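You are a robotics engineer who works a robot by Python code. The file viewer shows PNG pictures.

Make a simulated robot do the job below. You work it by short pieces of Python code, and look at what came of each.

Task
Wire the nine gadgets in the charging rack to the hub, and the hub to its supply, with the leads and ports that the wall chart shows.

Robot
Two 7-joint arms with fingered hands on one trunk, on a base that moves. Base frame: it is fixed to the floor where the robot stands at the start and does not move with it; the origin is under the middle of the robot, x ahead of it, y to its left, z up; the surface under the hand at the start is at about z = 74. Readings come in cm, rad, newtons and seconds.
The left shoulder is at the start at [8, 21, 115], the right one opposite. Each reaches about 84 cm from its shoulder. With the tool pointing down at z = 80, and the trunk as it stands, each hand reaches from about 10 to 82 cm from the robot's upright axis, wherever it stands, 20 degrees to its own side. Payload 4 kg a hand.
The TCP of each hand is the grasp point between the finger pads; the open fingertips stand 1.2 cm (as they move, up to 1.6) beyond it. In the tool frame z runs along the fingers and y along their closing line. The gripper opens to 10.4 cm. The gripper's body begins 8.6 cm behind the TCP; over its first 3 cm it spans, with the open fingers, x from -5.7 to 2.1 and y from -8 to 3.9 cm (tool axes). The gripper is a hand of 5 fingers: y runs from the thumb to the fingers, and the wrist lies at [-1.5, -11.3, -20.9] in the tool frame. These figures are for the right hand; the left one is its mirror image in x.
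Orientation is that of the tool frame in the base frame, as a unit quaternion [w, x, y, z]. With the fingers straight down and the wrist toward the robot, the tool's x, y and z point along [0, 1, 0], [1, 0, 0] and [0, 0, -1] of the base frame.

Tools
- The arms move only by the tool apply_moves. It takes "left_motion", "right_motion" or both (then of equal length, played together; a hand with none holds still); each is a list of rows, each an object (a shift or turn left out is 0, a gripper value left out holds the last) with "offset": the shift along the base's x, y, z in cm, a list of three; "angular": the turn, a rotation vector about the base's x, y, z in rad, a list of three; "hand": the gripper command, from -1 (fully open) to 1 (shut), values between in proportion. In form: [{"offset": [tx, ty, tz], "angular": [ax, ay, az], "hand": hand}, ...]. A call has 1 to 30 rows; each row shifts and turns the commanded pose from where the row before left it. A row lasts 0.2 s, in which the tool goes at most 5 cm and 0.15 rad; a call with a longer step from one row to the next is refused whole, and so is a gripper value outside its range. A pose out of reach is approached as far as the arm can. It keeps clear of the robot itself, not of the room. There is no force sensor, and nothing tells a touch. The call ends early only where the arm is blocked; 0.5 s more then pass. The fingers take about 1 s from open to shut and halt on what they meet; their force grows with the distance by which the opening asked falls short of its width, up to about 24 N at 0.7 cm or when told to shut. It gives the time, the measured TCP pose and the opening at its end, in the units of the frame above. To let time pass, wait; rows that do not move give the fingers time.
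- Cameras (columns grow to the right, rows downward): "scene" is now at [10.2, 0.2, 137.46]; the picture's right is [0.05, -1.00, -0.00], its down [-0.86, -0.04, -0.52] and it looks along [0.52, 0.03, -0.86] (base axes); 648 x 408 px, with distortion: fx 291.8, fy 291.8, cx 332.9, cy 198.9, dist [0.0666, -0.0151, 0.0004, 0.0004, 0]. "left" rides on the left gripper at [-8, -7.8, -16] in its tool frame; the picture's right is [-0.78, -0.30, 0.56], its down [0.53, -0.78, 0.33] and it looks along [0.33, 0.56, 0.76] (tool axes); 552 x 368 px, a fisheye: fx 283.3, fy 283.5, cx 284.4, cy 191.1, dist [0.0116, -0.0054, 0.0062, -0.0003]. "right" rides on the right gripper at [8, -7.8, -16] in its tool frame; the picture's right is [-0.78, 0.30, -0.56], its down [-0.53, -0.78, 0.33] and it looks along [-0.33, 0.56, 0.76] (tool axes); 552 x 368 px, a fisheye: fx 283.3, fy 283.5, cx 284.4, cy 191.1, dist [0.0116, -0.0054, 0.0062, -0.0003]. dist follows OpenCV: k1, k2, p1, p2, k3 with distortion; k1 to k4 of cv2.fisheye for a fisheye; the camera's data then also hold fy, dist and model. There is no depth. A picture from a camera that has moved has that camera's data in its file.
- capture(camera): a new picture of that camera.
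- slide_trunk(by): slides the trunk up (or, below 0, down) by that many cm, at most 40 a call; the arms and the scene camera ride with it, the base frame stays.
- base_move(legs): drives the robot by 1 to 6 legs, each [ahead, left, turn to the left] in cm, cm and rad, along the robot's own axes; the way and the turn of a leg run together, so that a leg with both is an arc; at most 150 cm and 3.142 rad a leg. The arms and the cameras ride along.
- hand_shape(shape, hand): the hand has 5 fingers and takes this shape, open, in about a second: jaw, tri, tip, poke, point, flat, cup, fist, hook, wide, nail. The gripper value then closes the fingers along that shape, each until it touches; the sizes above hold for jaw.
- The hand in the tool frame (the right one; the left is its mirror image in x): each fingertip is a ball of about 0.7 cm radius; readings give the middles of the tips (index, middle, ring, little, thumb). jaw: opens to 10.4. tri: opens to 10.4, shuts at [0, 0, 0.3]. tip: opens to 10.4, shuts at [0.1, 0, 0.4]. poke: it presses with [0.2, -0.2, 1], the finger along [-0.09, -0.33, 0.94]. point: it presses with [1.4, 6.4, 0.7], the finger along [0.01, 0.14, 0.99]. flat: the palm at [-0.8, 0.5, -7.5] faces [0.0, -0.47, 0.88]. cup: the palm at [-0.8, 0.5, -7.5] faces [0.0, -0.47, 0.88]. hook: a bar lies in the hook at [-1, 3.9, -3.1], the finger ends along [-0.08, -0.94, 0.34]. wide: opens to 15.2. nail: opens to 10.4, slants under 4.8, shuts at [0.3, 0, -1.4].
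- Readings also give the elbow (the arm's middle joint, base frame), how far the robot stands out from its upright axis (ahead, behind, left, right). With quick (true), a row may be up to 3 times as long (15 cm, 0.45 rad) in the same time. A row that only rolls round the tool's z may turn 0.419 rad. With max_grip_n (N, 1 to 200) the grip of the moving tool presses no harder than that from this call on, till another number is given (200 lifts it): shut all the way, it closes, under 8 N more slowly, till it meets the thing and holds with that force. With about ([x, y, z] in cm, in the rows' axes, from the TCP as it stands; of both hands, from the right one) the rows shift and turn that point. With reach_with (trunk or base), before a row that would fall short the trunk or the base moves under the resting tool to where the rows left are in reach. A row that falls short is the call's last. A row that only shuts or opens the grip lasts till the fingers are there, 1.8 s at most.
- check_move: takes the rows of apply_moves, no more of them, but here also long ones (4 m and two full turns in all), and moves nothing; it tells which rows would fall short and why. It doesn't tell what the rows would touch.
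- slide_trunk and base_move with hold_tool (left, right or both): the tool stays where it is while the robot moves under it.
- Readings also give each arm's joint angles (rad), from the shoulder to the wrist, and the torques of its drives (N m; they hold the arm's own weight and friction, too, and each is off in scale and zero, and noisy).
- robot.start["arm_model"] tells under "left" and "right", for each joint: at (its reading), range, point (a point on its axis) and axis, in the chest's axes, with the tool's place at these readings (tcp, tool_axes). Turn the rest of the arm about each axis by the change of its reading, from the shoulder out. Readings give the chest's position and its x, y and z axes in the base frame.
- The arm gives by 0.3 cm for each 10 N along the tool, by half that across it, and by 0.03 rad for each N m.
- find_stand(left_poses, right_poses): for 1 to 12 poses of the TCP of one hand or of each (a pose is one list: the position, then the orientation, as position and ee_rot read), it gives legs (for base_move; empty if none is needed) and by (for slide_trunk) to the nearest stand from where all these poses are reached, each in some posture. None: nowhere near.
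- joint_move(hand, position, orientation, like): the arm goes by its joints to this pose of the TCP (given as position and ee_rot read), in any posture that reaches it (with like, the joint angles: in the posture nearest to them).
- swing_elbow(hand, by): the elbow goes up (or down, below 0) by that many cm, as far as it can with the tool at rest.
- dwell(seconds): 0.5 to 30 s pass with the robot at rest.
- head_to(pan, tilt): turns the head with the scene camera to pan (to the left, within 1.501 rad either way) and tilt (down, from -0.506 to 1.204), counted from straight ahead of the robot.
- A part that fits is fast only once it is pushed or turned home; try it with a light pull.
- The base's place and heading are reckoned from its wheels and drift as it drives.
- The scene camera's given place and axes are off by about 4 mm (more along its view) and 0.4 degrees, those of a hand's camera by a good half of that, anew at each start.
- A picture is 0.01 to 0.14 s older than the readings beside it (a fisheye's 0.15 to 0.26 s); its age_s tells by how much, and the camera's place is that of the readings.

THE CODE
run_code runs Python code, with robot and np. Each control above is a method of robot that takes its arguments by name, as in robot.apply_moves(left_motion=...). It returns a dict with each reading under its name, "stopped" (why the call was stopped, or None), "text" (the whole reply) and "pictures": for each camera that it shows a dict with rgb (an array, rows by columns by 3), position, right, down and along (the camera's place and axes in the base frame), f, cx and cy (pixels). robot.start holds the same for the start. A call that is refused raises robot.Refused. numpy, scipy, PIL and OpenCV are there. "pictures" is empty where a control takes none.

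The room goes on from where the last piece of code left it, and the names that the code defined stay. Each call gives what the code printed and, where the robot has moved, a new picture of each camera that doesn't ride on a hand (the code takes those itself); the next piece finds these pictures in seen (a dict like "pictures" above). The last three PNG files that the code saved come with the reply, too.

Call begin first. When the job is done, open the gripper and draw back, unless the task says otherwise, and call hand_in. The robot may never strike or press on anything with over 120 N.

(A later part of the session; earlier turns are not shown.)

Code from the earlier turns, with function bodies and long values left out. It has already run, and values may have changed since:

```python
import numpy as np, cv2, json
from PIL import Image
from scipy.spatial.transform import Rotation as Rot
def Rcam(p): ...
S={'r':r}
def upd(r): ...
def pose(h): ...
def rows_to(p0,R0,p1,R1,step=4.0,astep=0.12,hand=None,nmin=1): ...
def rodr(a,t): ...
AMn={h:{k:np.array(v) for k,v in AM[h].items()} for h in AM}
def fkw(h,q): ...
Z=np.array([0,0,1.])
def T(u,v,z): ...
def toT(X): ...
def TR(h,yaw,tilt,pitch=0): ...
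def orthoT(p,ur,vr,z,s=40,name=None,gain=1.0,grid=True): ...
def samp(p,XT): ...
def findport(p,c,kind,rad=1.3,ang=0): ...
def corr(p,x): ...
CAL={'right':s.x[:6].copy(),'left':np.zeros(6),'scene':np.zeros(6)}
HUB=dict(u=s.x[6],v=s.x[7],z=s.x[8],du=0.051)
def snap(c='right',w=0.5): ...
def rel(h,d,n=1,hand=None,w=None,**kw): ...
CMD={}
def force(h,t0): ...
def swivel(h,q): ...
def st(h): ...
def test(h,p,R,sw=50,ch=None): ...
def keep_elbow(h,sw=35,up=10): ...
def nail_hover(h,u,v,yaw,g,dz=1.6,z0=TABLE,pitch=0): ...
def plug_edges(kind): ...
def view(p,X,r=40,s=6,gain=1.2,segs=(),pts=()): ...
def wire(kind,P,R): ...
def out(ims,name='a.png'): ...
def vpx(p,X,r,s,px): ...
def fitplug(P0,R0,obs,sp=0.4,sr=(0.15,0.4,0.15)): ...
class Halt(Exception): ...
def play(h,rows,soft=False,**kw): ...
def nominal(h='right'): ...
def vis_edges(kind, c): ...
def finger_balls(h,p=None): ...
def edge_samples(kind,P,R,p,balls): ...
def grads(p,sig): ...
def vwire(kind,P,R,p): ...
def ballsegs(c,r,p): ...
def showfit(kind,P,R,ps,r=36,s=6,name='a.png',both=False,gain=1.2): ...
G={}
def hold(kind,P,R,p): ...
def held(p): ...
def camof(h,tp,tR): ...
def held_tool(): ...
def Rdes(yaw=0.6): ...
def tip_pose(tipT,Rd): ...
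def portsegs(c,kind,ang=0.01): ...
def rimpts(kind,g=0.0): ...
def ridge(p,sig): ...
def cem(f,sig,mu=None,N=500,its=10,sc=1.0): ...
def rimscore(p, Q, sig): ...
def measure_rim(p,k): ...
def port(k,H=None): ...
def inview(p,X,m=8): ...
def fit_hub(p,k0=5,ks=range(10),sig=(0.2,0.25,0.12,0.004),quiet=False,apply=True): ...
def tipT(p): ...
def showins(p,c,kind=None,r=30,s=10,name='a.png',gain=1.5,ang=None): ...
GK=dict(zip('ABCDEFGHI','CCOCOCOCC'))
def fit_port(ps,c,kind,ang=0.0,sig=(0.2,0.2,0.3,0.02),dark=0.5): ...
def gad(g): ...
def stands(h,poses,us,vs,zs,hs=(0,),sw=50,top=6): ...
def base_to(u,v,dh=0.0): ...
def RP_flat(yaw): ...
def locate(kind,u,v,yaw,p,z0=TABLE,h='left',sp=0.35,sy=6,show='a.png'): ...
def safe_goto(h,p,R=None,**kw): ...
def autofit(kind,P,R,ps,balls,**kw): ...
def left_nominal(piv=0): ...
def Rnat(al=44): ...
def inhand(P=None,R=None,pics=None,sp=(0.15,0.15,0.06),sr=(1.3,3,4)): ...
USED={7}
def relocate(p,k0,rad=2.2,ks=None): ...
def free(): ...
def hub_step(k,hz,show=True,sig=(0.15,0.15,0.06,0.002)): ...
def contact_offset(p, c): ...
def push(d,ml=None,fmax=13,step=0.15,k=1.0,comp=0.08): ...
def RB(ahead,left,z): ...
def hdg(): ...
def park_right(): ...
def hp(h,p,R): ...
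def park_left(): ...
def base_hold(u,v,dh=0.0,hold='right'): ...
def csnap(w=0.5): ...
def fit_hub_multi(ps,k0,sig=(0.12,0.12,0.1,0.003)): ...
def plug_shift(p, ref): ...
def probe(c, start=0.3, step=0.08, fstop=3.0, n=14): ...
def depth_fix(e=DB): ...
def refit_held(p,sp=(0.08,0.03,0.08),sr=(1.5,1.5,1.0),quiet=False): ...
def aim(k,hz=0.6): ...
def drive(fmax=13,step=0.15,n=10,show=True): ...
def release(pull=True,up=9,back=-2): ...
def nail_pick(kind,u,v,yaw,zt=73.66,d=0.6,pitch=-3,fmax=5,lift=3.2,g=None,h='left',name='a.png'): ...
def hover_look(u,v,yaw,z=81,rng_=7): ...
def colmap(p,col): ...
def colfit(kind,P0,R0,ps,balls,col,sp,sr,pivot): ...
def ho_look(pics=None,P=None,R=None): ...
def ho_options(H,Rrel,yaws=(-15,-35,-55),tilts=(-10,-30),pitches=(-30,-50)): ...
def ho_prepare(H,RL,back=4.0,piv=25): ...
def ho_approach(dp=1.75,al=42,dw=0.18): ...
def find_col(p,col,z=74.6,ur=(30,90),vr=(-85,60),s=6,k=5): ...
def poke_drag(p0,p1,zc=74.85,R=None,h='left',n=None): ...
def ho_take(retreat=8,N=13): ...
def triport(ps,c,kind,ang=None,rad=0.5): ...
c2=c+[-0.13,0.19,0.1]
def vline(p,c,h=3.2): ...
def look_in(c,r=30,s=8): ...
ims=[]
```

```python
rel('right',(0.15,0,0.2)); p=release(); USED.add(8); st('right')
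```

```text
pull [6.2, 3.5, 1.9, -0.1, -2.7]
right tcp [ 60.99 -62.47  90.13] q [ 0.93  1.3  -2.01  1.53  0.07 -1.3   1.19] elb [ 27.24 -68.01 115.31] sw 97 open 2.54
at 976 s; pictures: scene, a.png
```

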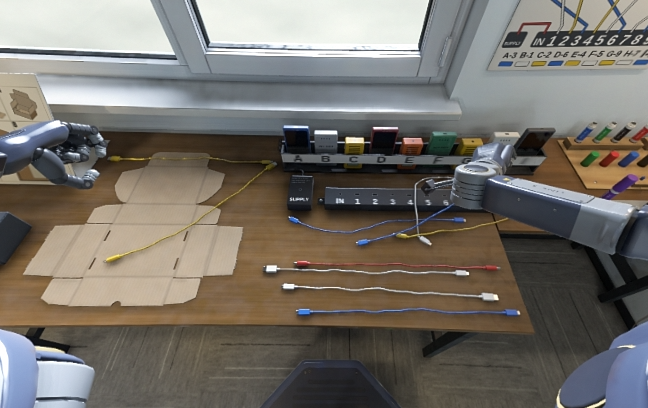

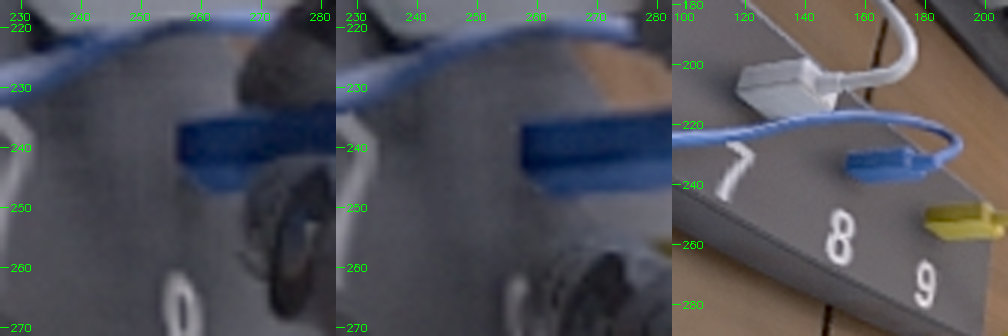

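```python
safe_goto('right',T(55,-60,102),step=3); park_right()
for g in 'IHG':
    tp,tR=tip_pose(gad(g),Rdes(0)); print(g,gad(g)); stands('right',[(tp,tR),(tp+Z*8,tR)],[5,10,16],[-55,-48,-41,-33],[117,123,129],top=30 if g=='I' else 4)
hp('right',*tip_pose(gad('I'),Rdes(0)))
p=snap('scene'); orthoT(p,(26,92),(-85,10),74.5,11,'a.png',gain=1.1)
```

```text
goto err right [ 0.23 -0.13 -0.45]
I [ 77.17 -80.23  89.51]
(0.92, 10, -33, 123, 0, array([ 0.77,  0.91, -1.13,  1.05, -0.24, -0.94,  0.5 ]), 50)
(0.86, 10, -33, 129, 0, array([ 0.72,  0.85, -1.16,  0.9 , -0.36, -0.83,  0.66]), 51)
(0.86, 16, -33, 129, 0, array([ 0.98,  0.75, -1.32,  1.2 , -0.38, -0.91,  0.62]), 50)
(0.85, 10, -41, 129, 0, array([ 0.6 ,  0.82, -1.18,  0.98, -0.4 , -1.01,  0.73]), 50)
(0.83, 5, -33, 117, 0, array([ 0.61,  1.08, -1.01,  0.87, -0.13, -0.94,  0.41]), 50)
(0.82, 10, -33, 117, 0, array([ 0.79,  0.99, -1.1 ,  1.16, -0.13, -1.05,  0.39]), 50)
(0.82, 16, -33, 123, 0, array([ 1.01,  0.83, -1.3 ,  1.34, -0.24, -1.03,  0.5 ]), 51)
(0.8, 5, -41, 123, 0, array([ 0.46,  0.98, -1.05,  0.83, -0.29, -1.01,  0.62]), 50)
(0.77, 5, -41, 117, 0, array([ 0.5 ,  1.06, -1.05,  0.95, -0.19, -1.11,  0.51]), 51)
(0.74, 5, -48, 123, 0, array([ 0.32,  0.98, -1.05,  0.84, -0.32, -1.13,  0.69]), 50)
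(0.74, 10, -41, 123, 0, array([ 0.64,  0.88, -1.16,  1.13, -0.3 , -1.13,  0.6 ]), 50)
(0.74, 16, -41, 129, 0, array([ 0.85,  0.73, -1.37,  1.27, -0.42, -1.12,  0.72]), 50)
(0.71, 5, -33, 123, 0, array([ 0.57,  1.01, -1.02,  0.75, -0.25, -0.83,  0.53]), 50)
(0.71, 10, -48, 129, 0, array([ 0.45,  0.82, -1.18,  0.98, -0.41, -1.16,  0.8 ]), 50)
(0.71, 16, -33, 117, 0, array([ 1.  ,  0.9 , -1.21,  1.44, -0.13, -1.14,  0.37]), 50)
(0.65, 5, -55, 123, 0, array([ 0.15,  1.  , -1.03,  0.77, -0.33, -1.23,  0.76]), 50)
(0.65, 5, -48, 117, 0, array([ 0.36,  1.06, -1.05,  0.95, -0.22, -1.24,  0.58]), 51)
(0.65, 10, -41, 117, 0, array([ 0.66,  0.97, -1.13,  1.23, -0.2 , -1.23,  0.49]), 51)
(0.63, 16, -41, 123, 0, array([ 0.87,  0.8 , -1.33,  1.41, -0.31, -1.23,  0.59]), 50)
(0.62, 5, -48, 129, 0, array([ 0.25,  0.93, -1.04,  0.66, -0.41, -1.01,  0.83]), 50)
(0.62, 5, -41, 129, 0, array([ 0.39,  0.93, -1.03,  0.65, -0.41, -0.88,  0.77]), 50)
(0.61, 10, -48, 123, 0, array([ 0.49,  0.88, -1.17,  1.13, -0.32, -1.26,  0.67]), 50)
(0.59, 10, -55, 129, 0, array([ 0.25,  0.84, -1.15,  0.92, -0.41, -1.27,  0.87]), 50)
(0.58, 16, -48, 129, 0, array([ 0.67,  0.73, -1.38,  1.27, -0.43, -1.28,  0.8 ]), 50)
(0.56, 5, -55, 117, 0, array([ 0.19,  1.07, -1.01,  0.89, -0.27, -1.33,  0.64]), 50)
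(0.55, 5, -55, 129, 0, array([ 0.07,  0.96, -1.01,  0.58, -0.41, -1.11,  0.89]), 50)
(0.53, 16, -41, 117, 0, array([ 0.85,  0.88, -1.25,  1.51, -0.21, -1.34,  0.48]), 50)
(0.52, 10, -48, 117, 0, array([ 0.5 ,  0.97, -1.13,  1.23, -0.24, -1.37,  0.57]), 51)
(0.51, 5, -33, 129, 0, array([ 0.49,  0.97, -1.  ,  0.55, -0.4 , -0.7 ,  0.71]), 50)
(0.5, 10, -55, 123, 0, array([ 0.3 ,  0.9 , -1.14,  1.08, -0.34, -1.38,  0.75]), 50)
H [ 76.94 -71.72  88.11]
(0.86, 10, -33, 129, 0, array([ 0.58,  0.8 , -1.18,  0.95, -0.43, -1.  ,  0.77]), 50)
(0.78, 5, -33, 117, 0, array([ 0.49,  1.03, -1.05,  0.94, -0.21, -1.11,  0.54]), 51)
(0.78, 5, -33, 123, 0, array([ 0.45,  0.96, -1.05,  0.82, -0.32, -1.  ,  0.66]), 50)
(0.75, 10, -33, 123, 0, array([ 0.63,  0.86, -1.18,  1.11, -0.32, -1.11,  0.63]), 50)
G [ 76.69 -63.21  85.51]
(0.73, 10, -33, 129, 0, array([ 0.36,  0.79, -1.19,  0.86, -0.46, -1.13,  0.93]), 51)
(0.71, 5, -33, 123, 0, array([ 0.25,  0.94, -1.05,  0.75, -0.38, -1.1 ,  0.8 ]), 50)
(0.67, 5, -33, 117, 0, array([ 0.31,  1.  , -1.06,  0.9 , -0.29, -1.22,  0.67]), 50)
(0.63, 10, -33, 123, 0, array([ 0.43,  0.83, -1.19,  1.05, -0.39, -1.24,  0.78]), 50)
right {'lit': [78, -82, 100], 'litk': [77, -79, 103], 'idxk': [81, -74, 98], 'thb': [74, -73, 95], 'wrist': [63, -66, 105], 'cam': [69, -61, 97]}
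at 981 s; pictures: scene, a.png
```

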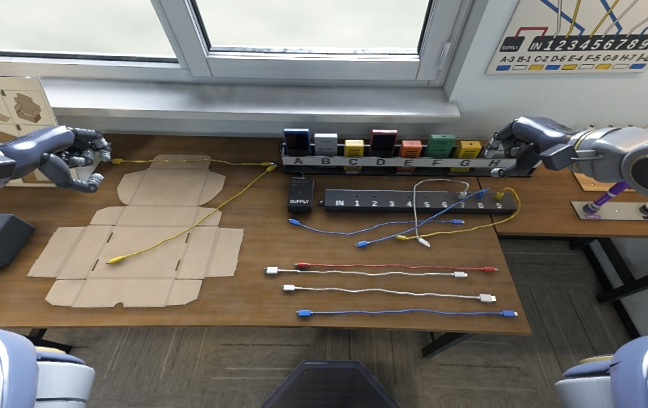

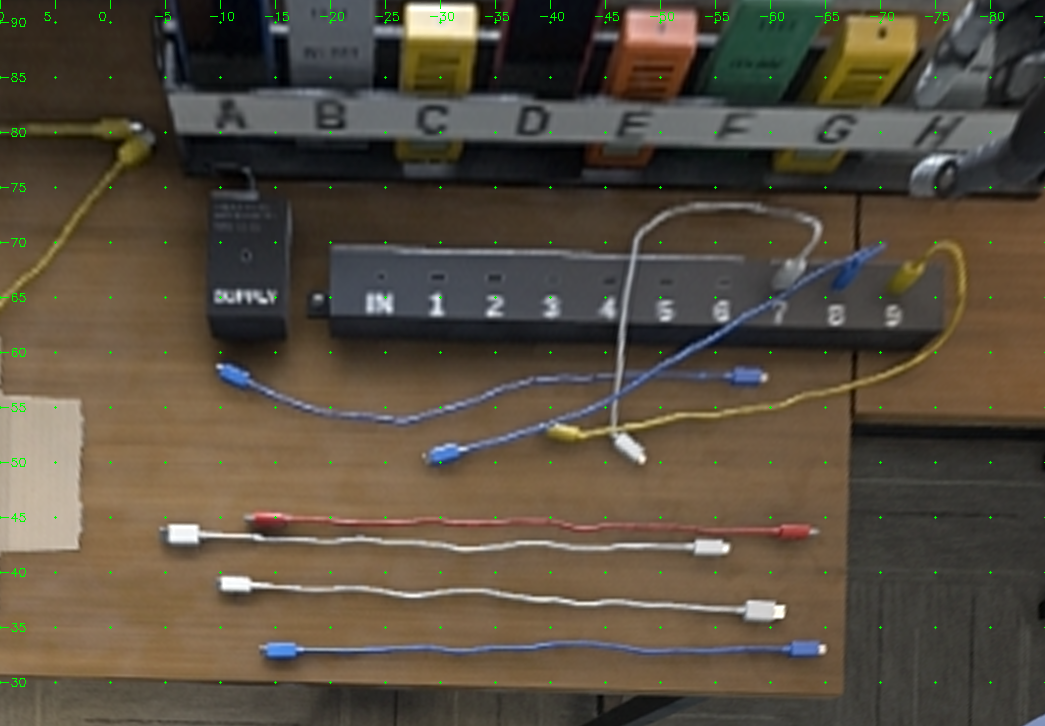

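```python
base_to(3,-38)
p=snap('scene'); print(find_col(p,'blue',ur=(46,56),vr=(-36,-22)))
p=hover_look(50.4,-29,15); print(find_col(p,'blue',ur=(46,56),vr=(-36,-22)))
```

```text
base (array([  3.4 , -37.86]), np.float64(0.00013767208447063028))
[(np.float64(50.7), np.float64(-30.6), 55)]
left hand would fall short: row 1 (row 1: the arm would meet the robot's body; short by 30.1 cm and 0.454 rad; another posture of the arm reaches the last pose; with reach_with the robot looks for a place from which the rows are in reach)
left fingertips at the last pose, as now bent (base frame): [
Traceback (most recent call last):
  File "code180", line 3, in <module>
    p=hover_look(50.4,-29,15); print(find_col(p,'blue',ur=(46,56),vr=(-36,-22)))
  File "code132", line 18, in hover_look
    if np.linalg.norm(t-CMD['left'][0])>8: safe_goto('left',t+Z*11,R)
                                           ~~~~~~~~~^^^^^^^^^^^^^^^^^
  File "code95", line 6, in safe_goto
    if not t.startswith('every'): print(t[:300]); raise Halt()
                                                  ^^^^^^^^^^^^
Halt
at 983 s; pictures: scene
```

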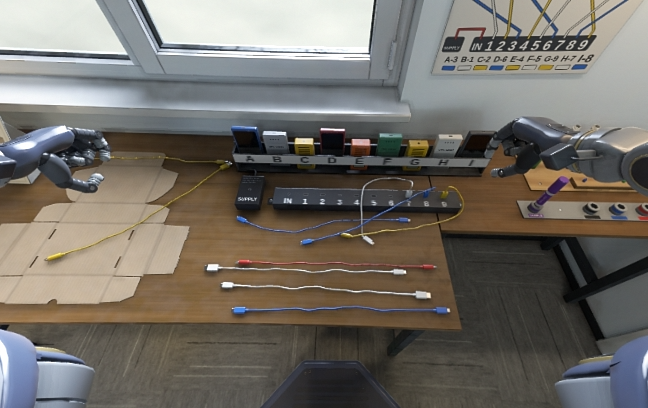

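```python
st('left')
upd(robot.swing_elbow(hand='left',by=15)); st('left')
safe_goto('left',T(53,-15,97),TR('left',0,0,-10)); st('left')
p=hover_look(50.4,-29.2,15); print(find_col(p,'blue',ur=(46,56),vr=(-36,-22)))
```

```text
left tcp [ 48.81   2.73 105.21] q [ 1.74  1.78 -1.83  1.78 -0.81  0.44  2.73] elb [  4.23  11.91 130.41] sw 108 open 2.55
left tcp [ 48.81   2.74 105.19] q [ 1.74  1.8  -1.85  1.78 -0.76  0.42  2.69] elb [  4.75  11.63 130.92] sw 110 open 2.55
left hand would fall short: row 1 (row 1: the arm would meet the robot's body; short by 17.0 cm and 0.244 rad; another posture of the arm reaches the last pose; with reach_with the robot looks for a place from which the rows are in reach)
left fingertips at the last pose, as now bent (base frame): [
Traceback (most recent call last):
  File "code181", line 3, in <module>
    safe_goto('left',T(53,-15,97),TR('left',0,0,-10)); st('left')
    ~~~~~~~~~^^^^^^^^^^^^^^^^^^^^^^^^^^^^^^^^^^^^^^^^
  File "code95", line 6, in safe_goto
    if not t.startswith('every'): print(t[:300]); raise Halt()
                                                  ^^^^^^^^^^^^
Halt
at 984 s; pictures: scene
```

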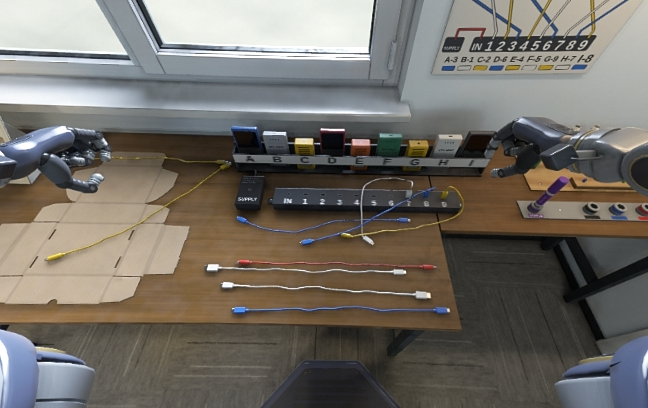

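```python
upd(robot.swing_elbow(hand='left',by=-22)); st('left'); print(AMn['left']['range'])
safe_goto('left',T(53,-15,97),TR('left',0,0,-10)); st('left')
p=hover_look(50.4,-29.2,15); print(find_col(p,'blue',ur=(46,56),vr=(-36,-22)))
```

```text
left tcp [ 48.84   2.77 105.21] q [ 1.78  1.5  -1.59  1.78 -1.27  0.69  3.  ] elb [  2.88  12.2  121.4 ] sw 87 open 2.55
[[-1.87  1.87]
 [-1.15  2.16]
 [-2.57  2.57]
 [ 0.03  2.57]
 [-2.86  2.86]
 [-2.01  2.01]
 [-3.    3.  ]]
left hand would fall short: row 1 (row 1: the arm would meet the robot's body; short by 17.1 cm and 0.244 rad; another posture of the arm reaches the last pose; with reach_with the robot looks for a place from which the rows are in reach)
left fingertips at the last pose, as now bent (base frame): [
Traceback (most recent call last):
  File "code182", line 2, in <module>
    safe_goto('left',T(53,-15,97),TR('left',0,0,-10)); st('left')
    ~~~~~~~~~^^^^^^^^^^^^^^^^^^^^^^^^^^^^^^^^^^^^^^^^
  File "code95", line 6, in safe_goto
    if not t.startswith('every'): print(t[:300]); raise Halt()
                                                  ^^^^^^^^^^^^
Halt
at 985 s; pictures: scene
```

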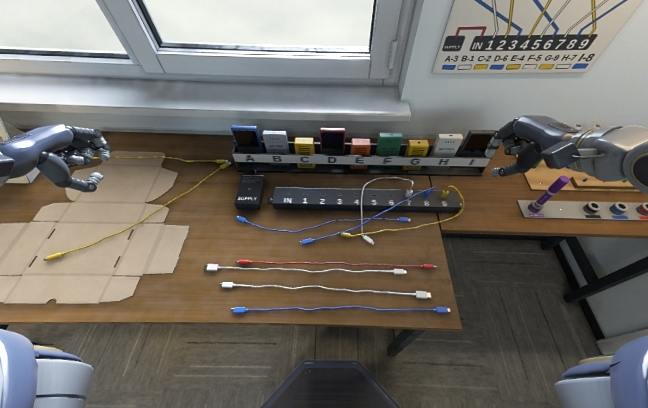

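```python
st('left'); print(hdg(), np.round(toT(pose('left')[1].T),2))
```

```text
left tcp [ 48.84   2.77 105.21] q [ 1.78  1.5  -1.59  1.78 -1.27  0.69  3.  ] elb [  2.88  12.2  121.4 ] sw 87 open 2.55
0.007888029396935678 [[ 0.08  0.96 -0.26]
 [ 0.97 -0.02  0.25]
 [ 0.24 -0.27 -0.93]]
at 985 s; pictures: none, as the robot has not moved
```

```python
def jpath(h,qs,n=8):
    q0=np.array(S['r'][h+'_joint angles']); P=[]
    for q1 in qs:
        q1=np.array(q1,float)
        for t in np.linspace(0,1,n+1)[1:]:
            p,R,pts=fkw(h,q0+(q1-q0)*t); P.append((p,R))
        q0=q1
    return P
def follow(h,P,step=4,astep=0.12):
    rows=[]; p0,R0=CMD[h]
    for p,R in P: rows+=rows_to(p0,R0,p,R,step,astep); p0,R0=p,R
    return play(h,rows)
ok,qt,m,sw=test('left',T(53,-15,97),TR('left',0,0,-10),sw=55); print(ok,qt,m,sw)
P=jpath('left',[[1.45,1.4,-1.65,1.75,-1.0,-0.6,2.5],qt],5)
for p_,R_ in P: print(toT(p_),toT(R_[:,2]))
rows=[]; p0,R0=CMD['left']
for p_,R_ in P: rows+=rows_to(p0,R0,p_,R_,1000,10); p0,R0=p_,R_
print(robot.check_move(left_motion=rows)['text'][:400])
```

```text
True [ 1.19  0.92 -1.5   2.02  0.46 -1.26  0.71] 0.55 55
[ 53.81   1.42 108.82] [ 0.46 -0.28 -0.84]
[ 57.93   0.54 112.84] [ 0.65 -0.26 -0.72]
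[ 60.91   0.43 116.87] [ 0.8  -0.21 -0.56]
[ 62.79   1.13 120.49] [ 0.91 -0.12 -0.4 ]
[ 63.63   2.54 123.34] [ 0.97  0.   -0.25]
[ 63.87   2.6  120.63] [ 0.94  0.11 -0.32]
[ 63.55   1.49 115.35] [ 0.85  0.17 -0.5 ]
[ 62.    -1.89 108.59] [ 0.68  0.15 -0.72]
[ 58.58  -7.67 101.96] [ 0.44  0.08 -0.89]
[ 53. -15.  97.] [ 0.17  0.   -0.98]
every row is in reach
left fingertips at the last pose, as now bent (base frame): [[56.4, -7.2, 98.8], [53.3, -6.5, 101.7], [52.6, -4.9, 102.4], [52.3, -3.8, 102.9], [52.4, -7.6, 98.1]]
at 985 s; pictures: scene
```

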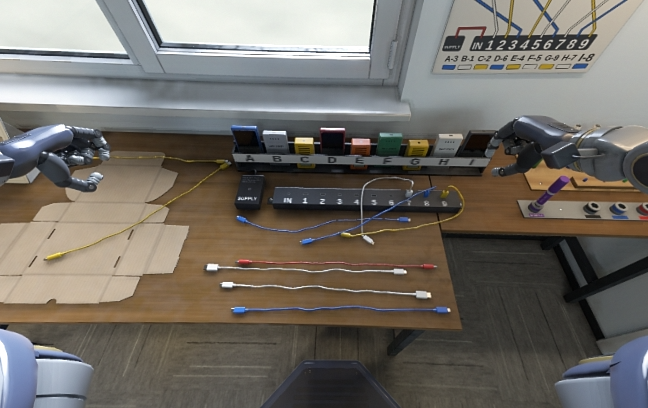

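```python
follow('left',P); st('left')
for sw in (40,70,100): print(test('left',RB(48,33,102),TR('left',hdg()+20,0,-8),sw=sw))
p=hover_look(50.4,-29.2,15); print(find_col(p,'blue',ur=(46,56),vr=(-36,-22)))
```

```text
left tcp [ 52.91 -15.09  97.18] q [ 1.04  1.74 -2.01  2.04  0.56 -0.83  1.55] elb [ 24.39   9.52 129.53] sw 112 open 2.55
(True, array([ 1.18,  0.8 , -1.11,  2.04,  0.4 , -1.6 ,  0.61]), 0.41, 40)
(True, array([ 1.33,  1.23, -1.47,  2.04,  0.65, -1.38,  0.99]), 0.52, 70)
(True, array([ 1.32,  1.66, -1.73,  2.04,  0.8 , -1.09,  1.34]), 0.51, 99)
left tcp [ 50.82 -25.81  81.04] q [ 0.52  1.29 -2.17  1.72  0.41 -1.24  1.99] elb [ 35.91  -1.39 115.56] sw 100 open 2.55
[(np.float64(49.9), np.float64(-31.1), 73)]
at 994 s; pictures: scene, b.png
```

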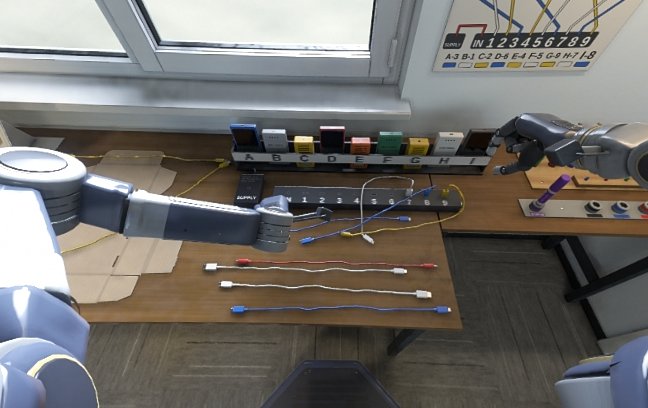

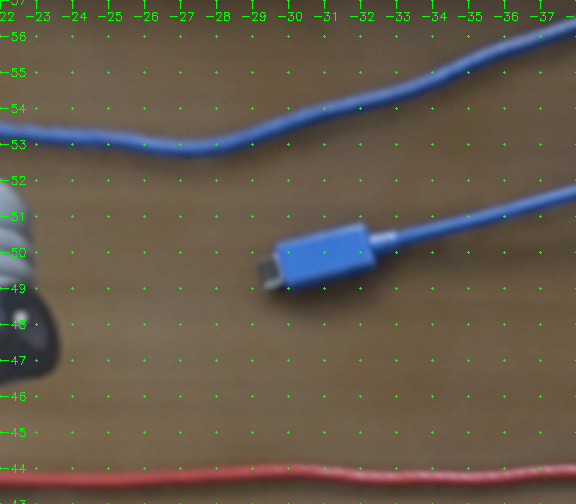

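```python
def park_left():
    safe_goto('left',RB(48,33,102),TR('left',hdg()+20,0,-8)); keep_elbow('left')
def set_sw(h,lo=45,hi=80):
    for i in range(3):
        s_=swivel(h,S['r'][h+'_joint angles'])
        if s_>hi: upd(robot.swing_elbow(hand=h,by=-max(2,(s_-65)*0.35)))
        elif 3<s_<lo: upd(robot.swing_elbow(hand=h,by=max(2,(60-s_)*0.3)))
        else: break
    st(h)
set_sw('left'); p=snap('left')
u,v,yw=locate('C',49.6,-29.8,14,p,show='b.png')
nail_pick('C',u,v,yw,zt=73.2,d=0.7,g=0.6); st('left')
```

```text
left tcp [ 50.77 -25.85  81.06] q [ 0.74  0.86 -1.86  1.71  0.12 -1.36  1.52] elb [ 26.99   0.33 103.93] sw 64 open 2.55
plug at [ 49.6  -29.67  74.48] yaw 15.5 score 28.7
touch: lag -0.20 0.15 [0.29 0.1  3.62] [74.81 74.86]
grip 0.93
lifted, opening 0.82
left tcp [ 49.76 -30.12  76.39] q [ 0.58  0.73 -1.85  1.55 -0.   -1.35  1.61] elb [ 27.27  -4.18 101.15] sw 59 open 0.82
at 1004 s; pictures: scene, b.png, a.png
```

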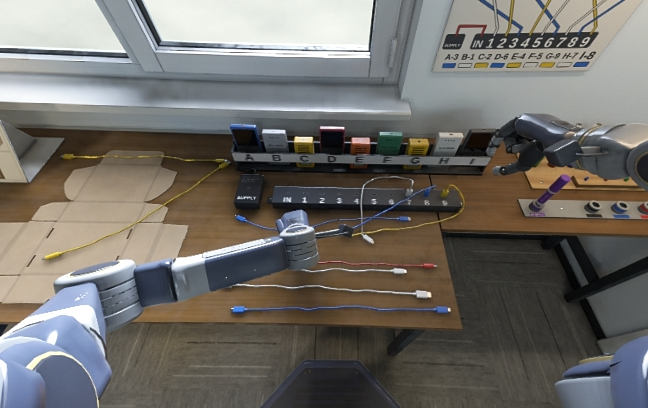

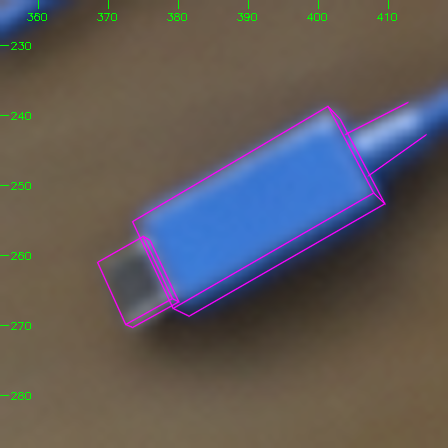

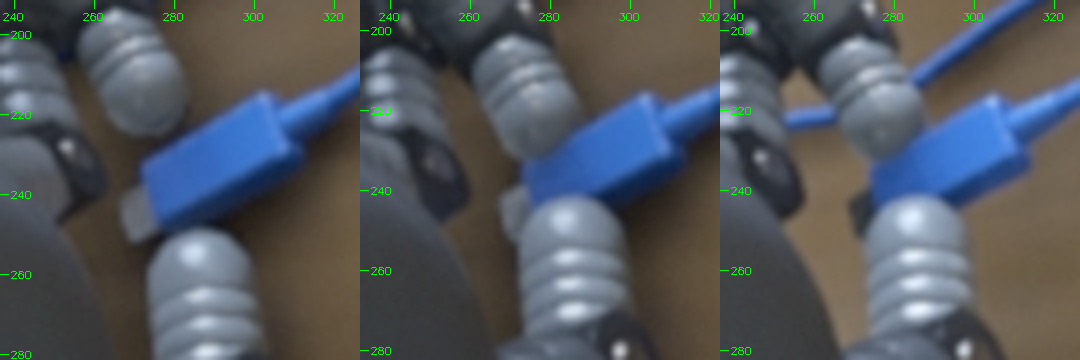

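```python
set_sw('right'); G['kind']='C'; G['col']='blue'
ho_prepare(T(53,-35,87),TR('left',hdg()-20,-10,-35),piv=8)
```

```text
right tcp [ 51.07 -68.21 105.56] q [ 1.56  1.3  -1.41  1.98  1.31 -0.91  0.31] elb [  9.14 -87.63 114.57] sw 72 open 2.54
left tcp [ 52.91 -35.12  86.79] q [ 0.89  0.89 -2.16  1.75 -0.7  -0.76  1.89] elb [ 24.83   3.21 105.28] sw 72 open 0.82
right tcp [ 53.76 -39.29  89.43] q [ 0.58  1.07 -1.47  1.26  1.52 -1.17  1.43] elb [ 31.84 -74.54 108.4 ] sw 68 open 2.86
score 22.3 in left tool [ 0.81 -0.15 -0.99] rot [-7.96  6.88  3.23] ax -0.10 open 0.77
a [ 0.31  0.95 -0.05]
right {'lit': [51, -45, 87], 'litk': [52, -49, 89], 'idxk': [58, -45, 90], 'thb': [55, -42, 96], 'wrist': [50, -52, 108], 'cam': [59, -46, 108]}
at 1014 s; pictures: scene, a.png
```

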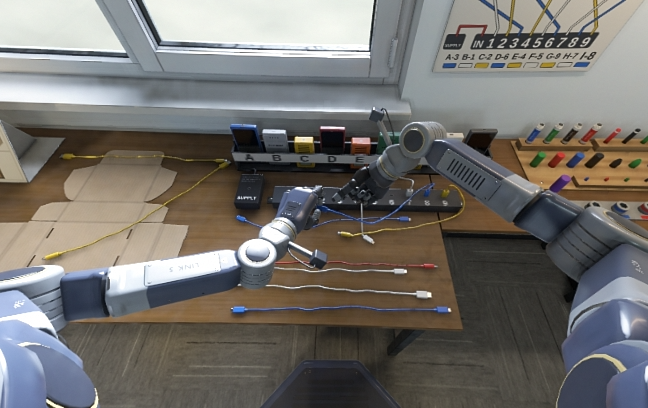

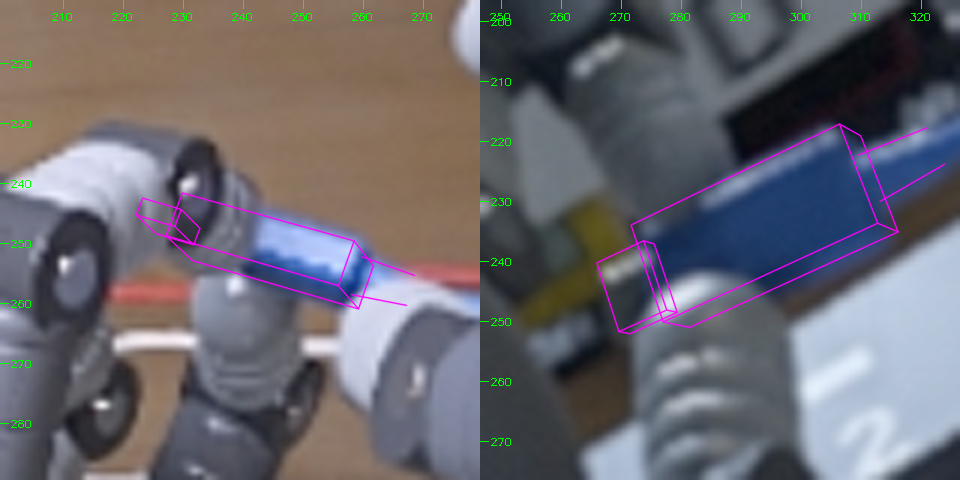

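```python
ho_approach(dp=1.75,al=42); 
if S['r']['left_opening']>0.6: ho_take(N=13)
```

```text
left opening 0.8
right grip 0.01 [0.09, 0.55, 0.53] [0.03, -1.12, 0.23]
open 0.01 score 38.5 ax -0.18 pinch [-0.18  0.09  0.53] rot vs natural [ 0.14  1.65 -1.13]
at 1025 s; pictures: scene, b.png, a.png
```

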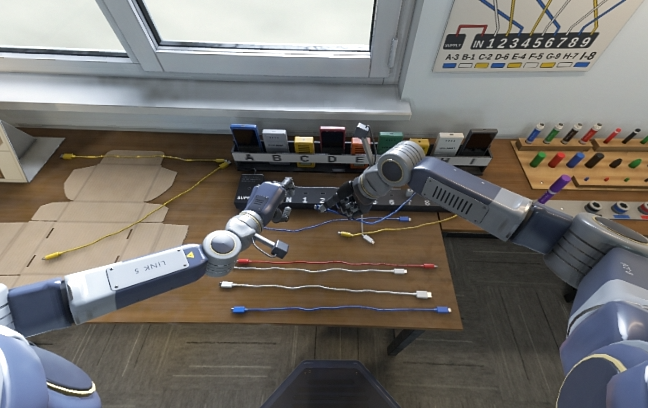

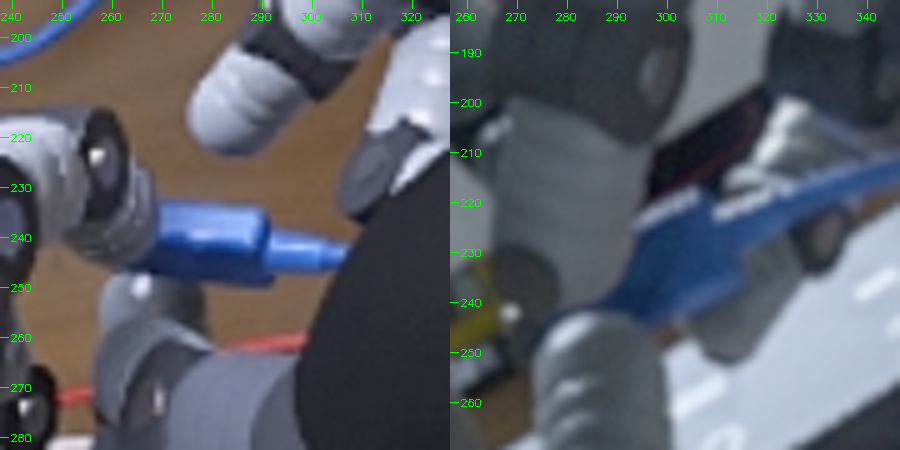

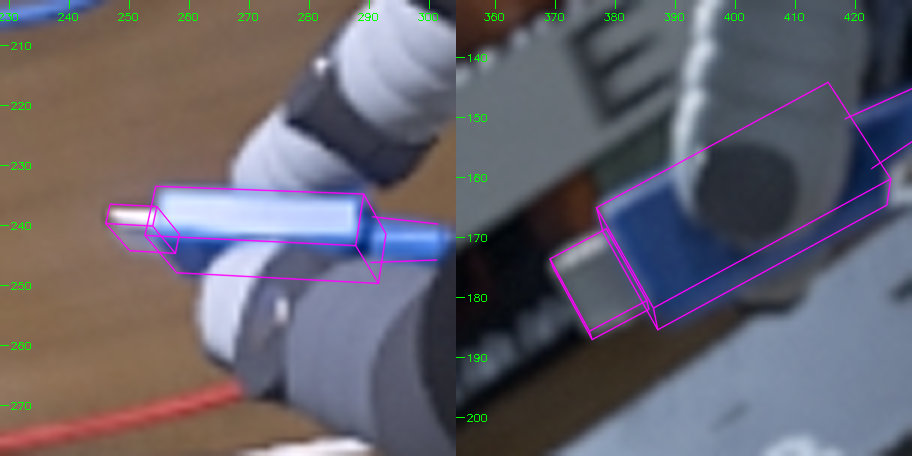

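```python
depth_fix(); park_left(); st('left')
safe_goto('right',T(56,-50,99),step=2.5)
tp,tR=tip_pose(gad('I')+[-4,0,7],Rdes(0))
safe_goto('right',T(62,-68,102),tR,step=2,astep=0.08); set_sw('right',45,75)
safe_goto('right',tp,tR,step=2); st('right'); p=csnap(); 
Image.fromarray(p['rgb']).resize((1104,736),Image.LANCZOS).save('b.png'); showins(p,gad('I'),r=60,s=6,ang=0)
```

```text
left tcp [ 51.58  -4.51 102.13] q [ 1.34  1.38 -1.51  2.05  0.74 -1.31  1.09] elb [ 15.67  12.19 117.19] sw 79 open 2.54
right tcp [ 61.79 -67.92 101.96] q [ 0.69  1.22 -1.44  1.6   0.2  -1.68  0.63] elb [ 31.35 -78.45 112.9 ] sw 71 open 0.01
goto err right [-0.3   0.25  0.39]
right tcp [ 72.87 -79.72  99.44] q [ 0.65  1.26 -1.36  1.02  0.24 -1.15  0.44] elb [ 32.44 -77.59 113.65] sw 71 open 0.01
at 1044 s; pictures: scene, b.png, a.png
```

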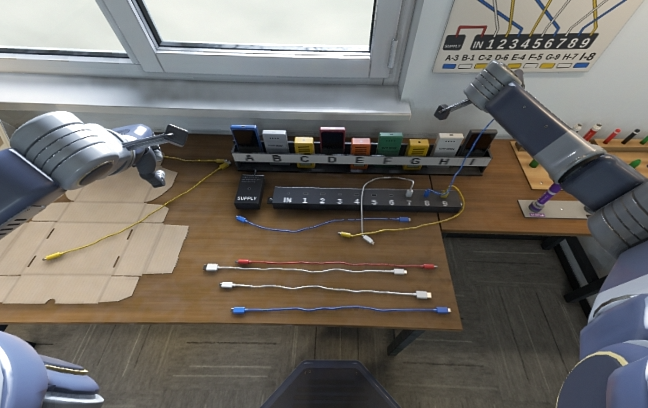

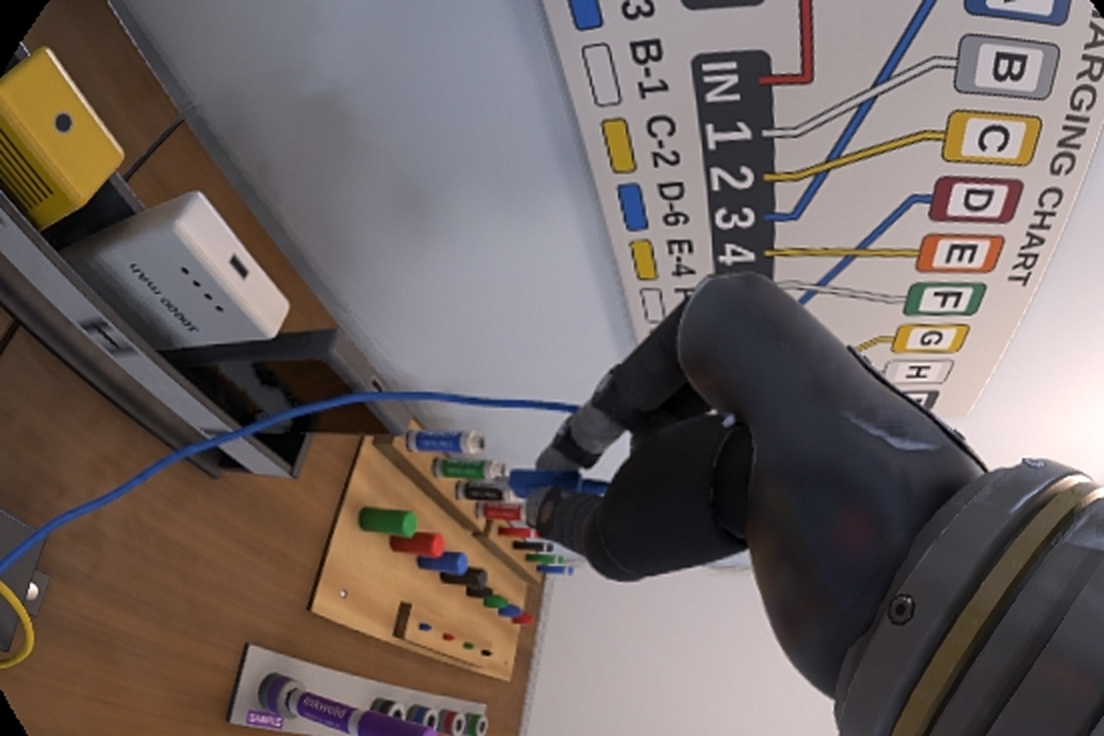

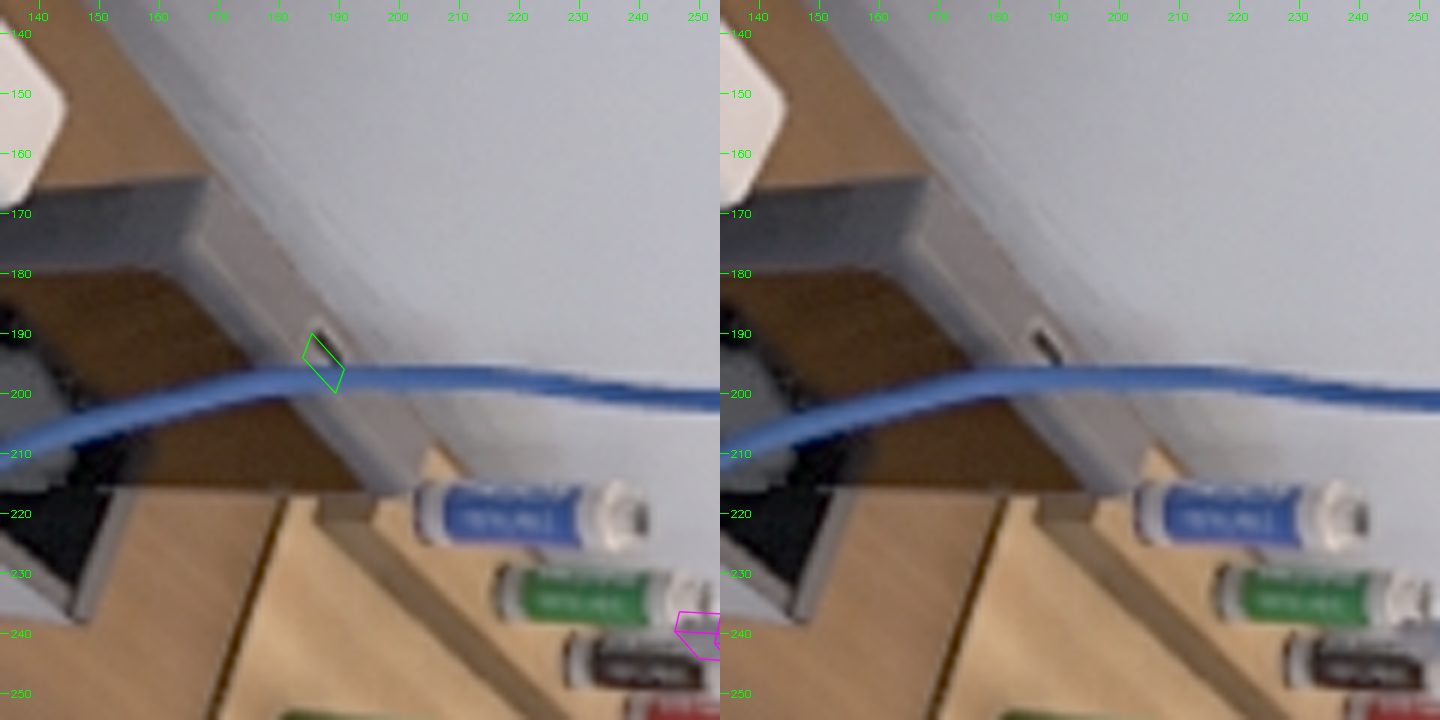

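```python
ps=[p]
for d in [(-3,2,4),(3,-2,-8.5),(-3,-2,0),(3,2,0)]:
    rel('right',d,6); ps.append(csnap(0.7))
cI,aI,s_=fit_port(ps,gad('I'),'C',0.0,sig=(0.3,0.3,0.3,0.02)); print(cI,cI-gad('I'),np.degrees(aI),s_)
out([view(q,T(*cI),24,6,1.5,segs=[(portsegs(cI,'C',aI),(0,255,0))]) for q in ps])
for g in 'HG':
    qs=[q for q in ps if inview(q,T(*gad(g)),12)[0]]; c_,a_,s_=fit_port(qs,gad(g),GK[g],0.0,sig=(0.3,0.3,0.3,0.02)); print(g,len(qs),c_,c_-gad(g),np.degrees(a_),s_)
```

```text
[ 76.5  -80.34  89.6 ] [-0.67 -0.11  0.09] 0.04738725114521676 7.982186977320469
H 5 [ 76.77 -71.47  88.5 ] [-0.18  0.25  0.39] 0.4523814199021682 27.8773795971493
G 4 [ 76.75 -63.41  85.78] [ 0.06 -0.21  0.27] -0.05143600572254524 16.481186427932528
at 1053 s; pictures: scene, a.png
```

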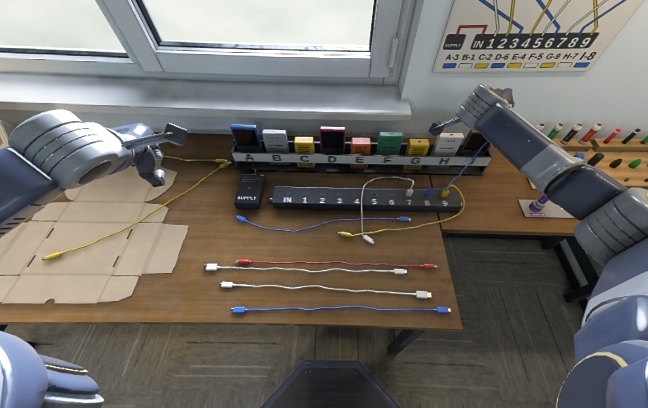

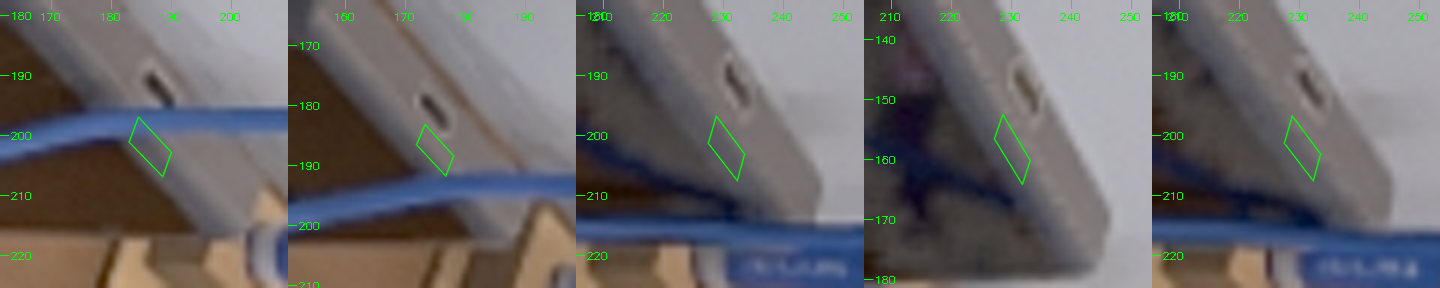

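```python
def finddark(p,c,kind,rad=0.7,ang=0):
    c=np.array(c,float); Rz=rodr(Z,ang); b=rimpts(kind,-0.12); inn=np.r_[b,0.5*b]@Rz.T; o=rimpts(kind,0.05)@Rz.T
    for R_,st_ in [(rad,0.05),(0.07,0.01)]:
        d=np.arange(-R_,R_+1e-6,st_); D=np.stack(np.meshgrid(d,d,[0.]),-1).reshape(-1,1,3)+c
        a=samp(p,D+o); i_=samp(p,D+inn); q=np.sort(a.reshape(len(D),4,-1).mean(2),1)
        sc=np.nan_to_num(0.5*q[:,0]+0.5*q.mean(1)-i_.mean(1),nan=-99); k=sc.argmax(); c=D[k,0]
    return c,float(sc[k])
def triport(ps,c,kind,ang=None,rad=0.5,fn=None):
    fn=fn or findport; ang=HUB['ang'] if ang is None else ang; rays=[]
    for p in ps:
        q,sc=fn(p,c,kind,rad,ang); o=toT(p['position']); d=(q-o)/np.linalg.norm(q-o); rays.append((o,d,sc))
    for it in range(4):
        A=np.zeros((3,3)); b=np.zeros(3)
        for o,d,sc in rays:
            w=max(sc,1)**0.5*(1 if it==0 else 1/(1+(np.linalg.norm(np.cross(X-o,d))/0.12)**2)); M=np.eye(3)-np.outer(d,d); A+=w*M; b+=w*M@o
        X=np.linalg.solve(A,b)
    print('tri',X,'d',X-c,'res',np.round([np.linalg.norm(np.cross(X-o,d)) for o,d,_ in rays],3).tolist(),'sc',[round(r[2]) for r in rays]); return X
cI=triport(ps,gad('I'),'C',0,0.7,finddark)
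cH=triport(ps,gad('H'),'C',0,0.9,finddark); cG=triport([q for q in ps if inview(q,T(*gad('G')),12)[0]],gad('G'),'O',0,0.9,finddark)
out([view(q,T(*cI),24,6,1.5,segs=[(portsegs(cI,'C',0),(0,255,0))]) for q in ps])
qs=[dict(q,**{k:corr(q['raw'],CAL['right'])[k] for k in ('position','right','down','along')}) for q in ps]
triport(qs,gad('I'),'C',0,0.9,finddark);
```

```text
tri [ 77.09 -79.79  89.84] d [-0.07  0.44  0.33] res [0.039, 0.167, 0.054, 0.054, 0.026] sc [41, 42, 32, 32, 32]
tri [ 76.98 -71.61  88.29] d [0.04 0.11 0.18] res [0.07, 0.189, 0.033, 0.035, 0.041] sc [124, 110, 112, 117, 114]
tri [ 76.72 -63.38  85.79] d [ 0.02 -0.18  0.28] res [0.117, 0.246, 0.044, 0.027] sc [75, 68, 67, 68]
tri [ 77.42 -80.11  89.62] d [0.26 0.13 0.11] res [0.018, 0.044, 0.031, 0.024, 0.02] sc [41, 42, 33, 32, 33]
at 1053 s; pictures: a.png
```

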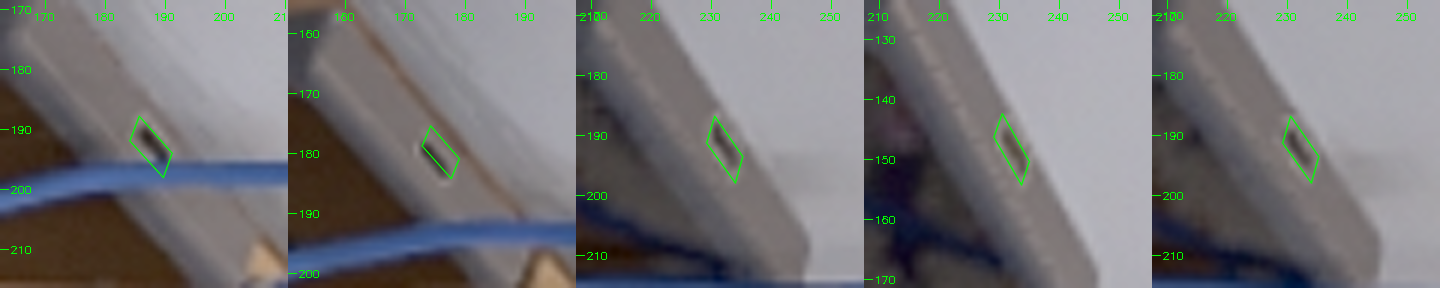

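```python
for q,m in zip(ps,qs):
    ct=camof('right',*q['tool'])
    print('pic-CMD',toT(m['position']-q['position']),np.degrees(toT(Rot.from_matrix(Rcam(m)@Rcam(q).T).as_rotvec())),' pic-tool',toT(m['position']-ct['position']),np.degrees(toT(Rot.from_matrix(Rcam(m)@Rcam(ct).T).as_rotvec())))
triport(qs,gad('H'),'C',0,0.9,finddark); triport([q for q in qs if inview(q,T(*gad('G')),12)[0]],gad('G'),'O',0,0.9,finddark)
print(CAL)
```

```text
pic-CMD [-0.21  0.3   0.23] [-0.17 -0.17  0.15]  pic-tool [ 0.2   0.08 -0.04] [ 0.01  0.14 -0.03]
pic-CMD [0.09 0.15 0.07] [-0.31 -0.16  0.04]  pic-tool [-0.01  0.09 -0.18] [-0.14  0.15 -0.14]
pic-CMD [-0.09  0.26 -0.  ] [-0.2  -0.2   0.01]  pic-tool [ 0.07  0.09 -0.13] [-0.05 -0.04 -0.11]
pic-CMD [-0.12  0.06 -0.08] [-0.2  -0.18  0.22]  pic-tool [ 0.06 -0.07  0.04] [0.06 0.07 0.15]
pic-CMD [-0.01  0.19 -0.02] [-0.26 -0.21  0.06]  pic-tool [ 0.23  0.03 -0.19] [-0.11 -0.05 -0.06]
tri [ 77.32 -71.71  87.96] d [ 0.38  0.01 -0.15] res [0.022, 0.046, 0.036, 0.043, 0.029] sc [120, 109, 111, 117, 112]
tri [ 76.73 -63.2   85.83] d [0.04 0.   0.32] res [0.032, 0.028, 0.035, 0.016] sc [75, 68, 67, 68]
{'right': array([-0.12,  0.16, -0.3 ,  0.  ,  0.  , -0.  ]), 'left': array([ 0.16,  0.21,  0.08, -0.  , -0.01,  0.  ]), 'scene': array([0., 0., 0., 0., 0., 0.])}
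at 1053 s; pictures: none, as the robot has not moved
```

```python
def to_cmd(c,p): return tipT(camof('right',*CMD['right']))+(np.array(c)-tipT(p))
def move_tip(c,Rd=None,step=1.0):
    # relative move, from a fresh picture, that puts the tip at c (picture frame) and the plug upright
    p=snap('right'); P,R=held(p); dR=np.eye(3) if Rd is None else Rd@R.T
    t0=T(*tipT(camof('right',*CMD['right']))); t1=t0+T(*(np.array(c)-tipT(p)))
    R1=dR@CMD['right'][1]; p1=t1+dR@(CMD['right'][0]-t0)
    play('right',rows_to(CMD['right'][0],CMD['right'][1],p1,R1,step,0.05)); return snap('right')
cI=np.array([77.42,-80.11,89.62])
p=move_tip(cI+[0,0,2.0]); refit_held(p,sp=(0.06,0.02,0.08),sr=(1.0,3.5,1.0)); refit_held(p,sp=(0.06,0.02,0.08),sr=(1.0,2,1.0))
showins(p,cI,r=45,s=8,ang=0); print(tipT(p)-cI, toT(held(p)[1].T))
```

```text
autofit shift [-0.03 -0.   -0.04] rot [-0.54  1.02 -0.47] ax -0.00 score 16.3
autofit shift [-0.01 -0.   -0.  ] rot [-0.45  0.01 -0.42] ax -0.00 score 16.4
[-0.17 -0.19  2.04] [[-0.01 -0.02 -1.  ]
 [-0.02  1.   -0.02]
 [ 1.    0.02 -0.01]]
at 1056 s; pictures: scene, a.png
```

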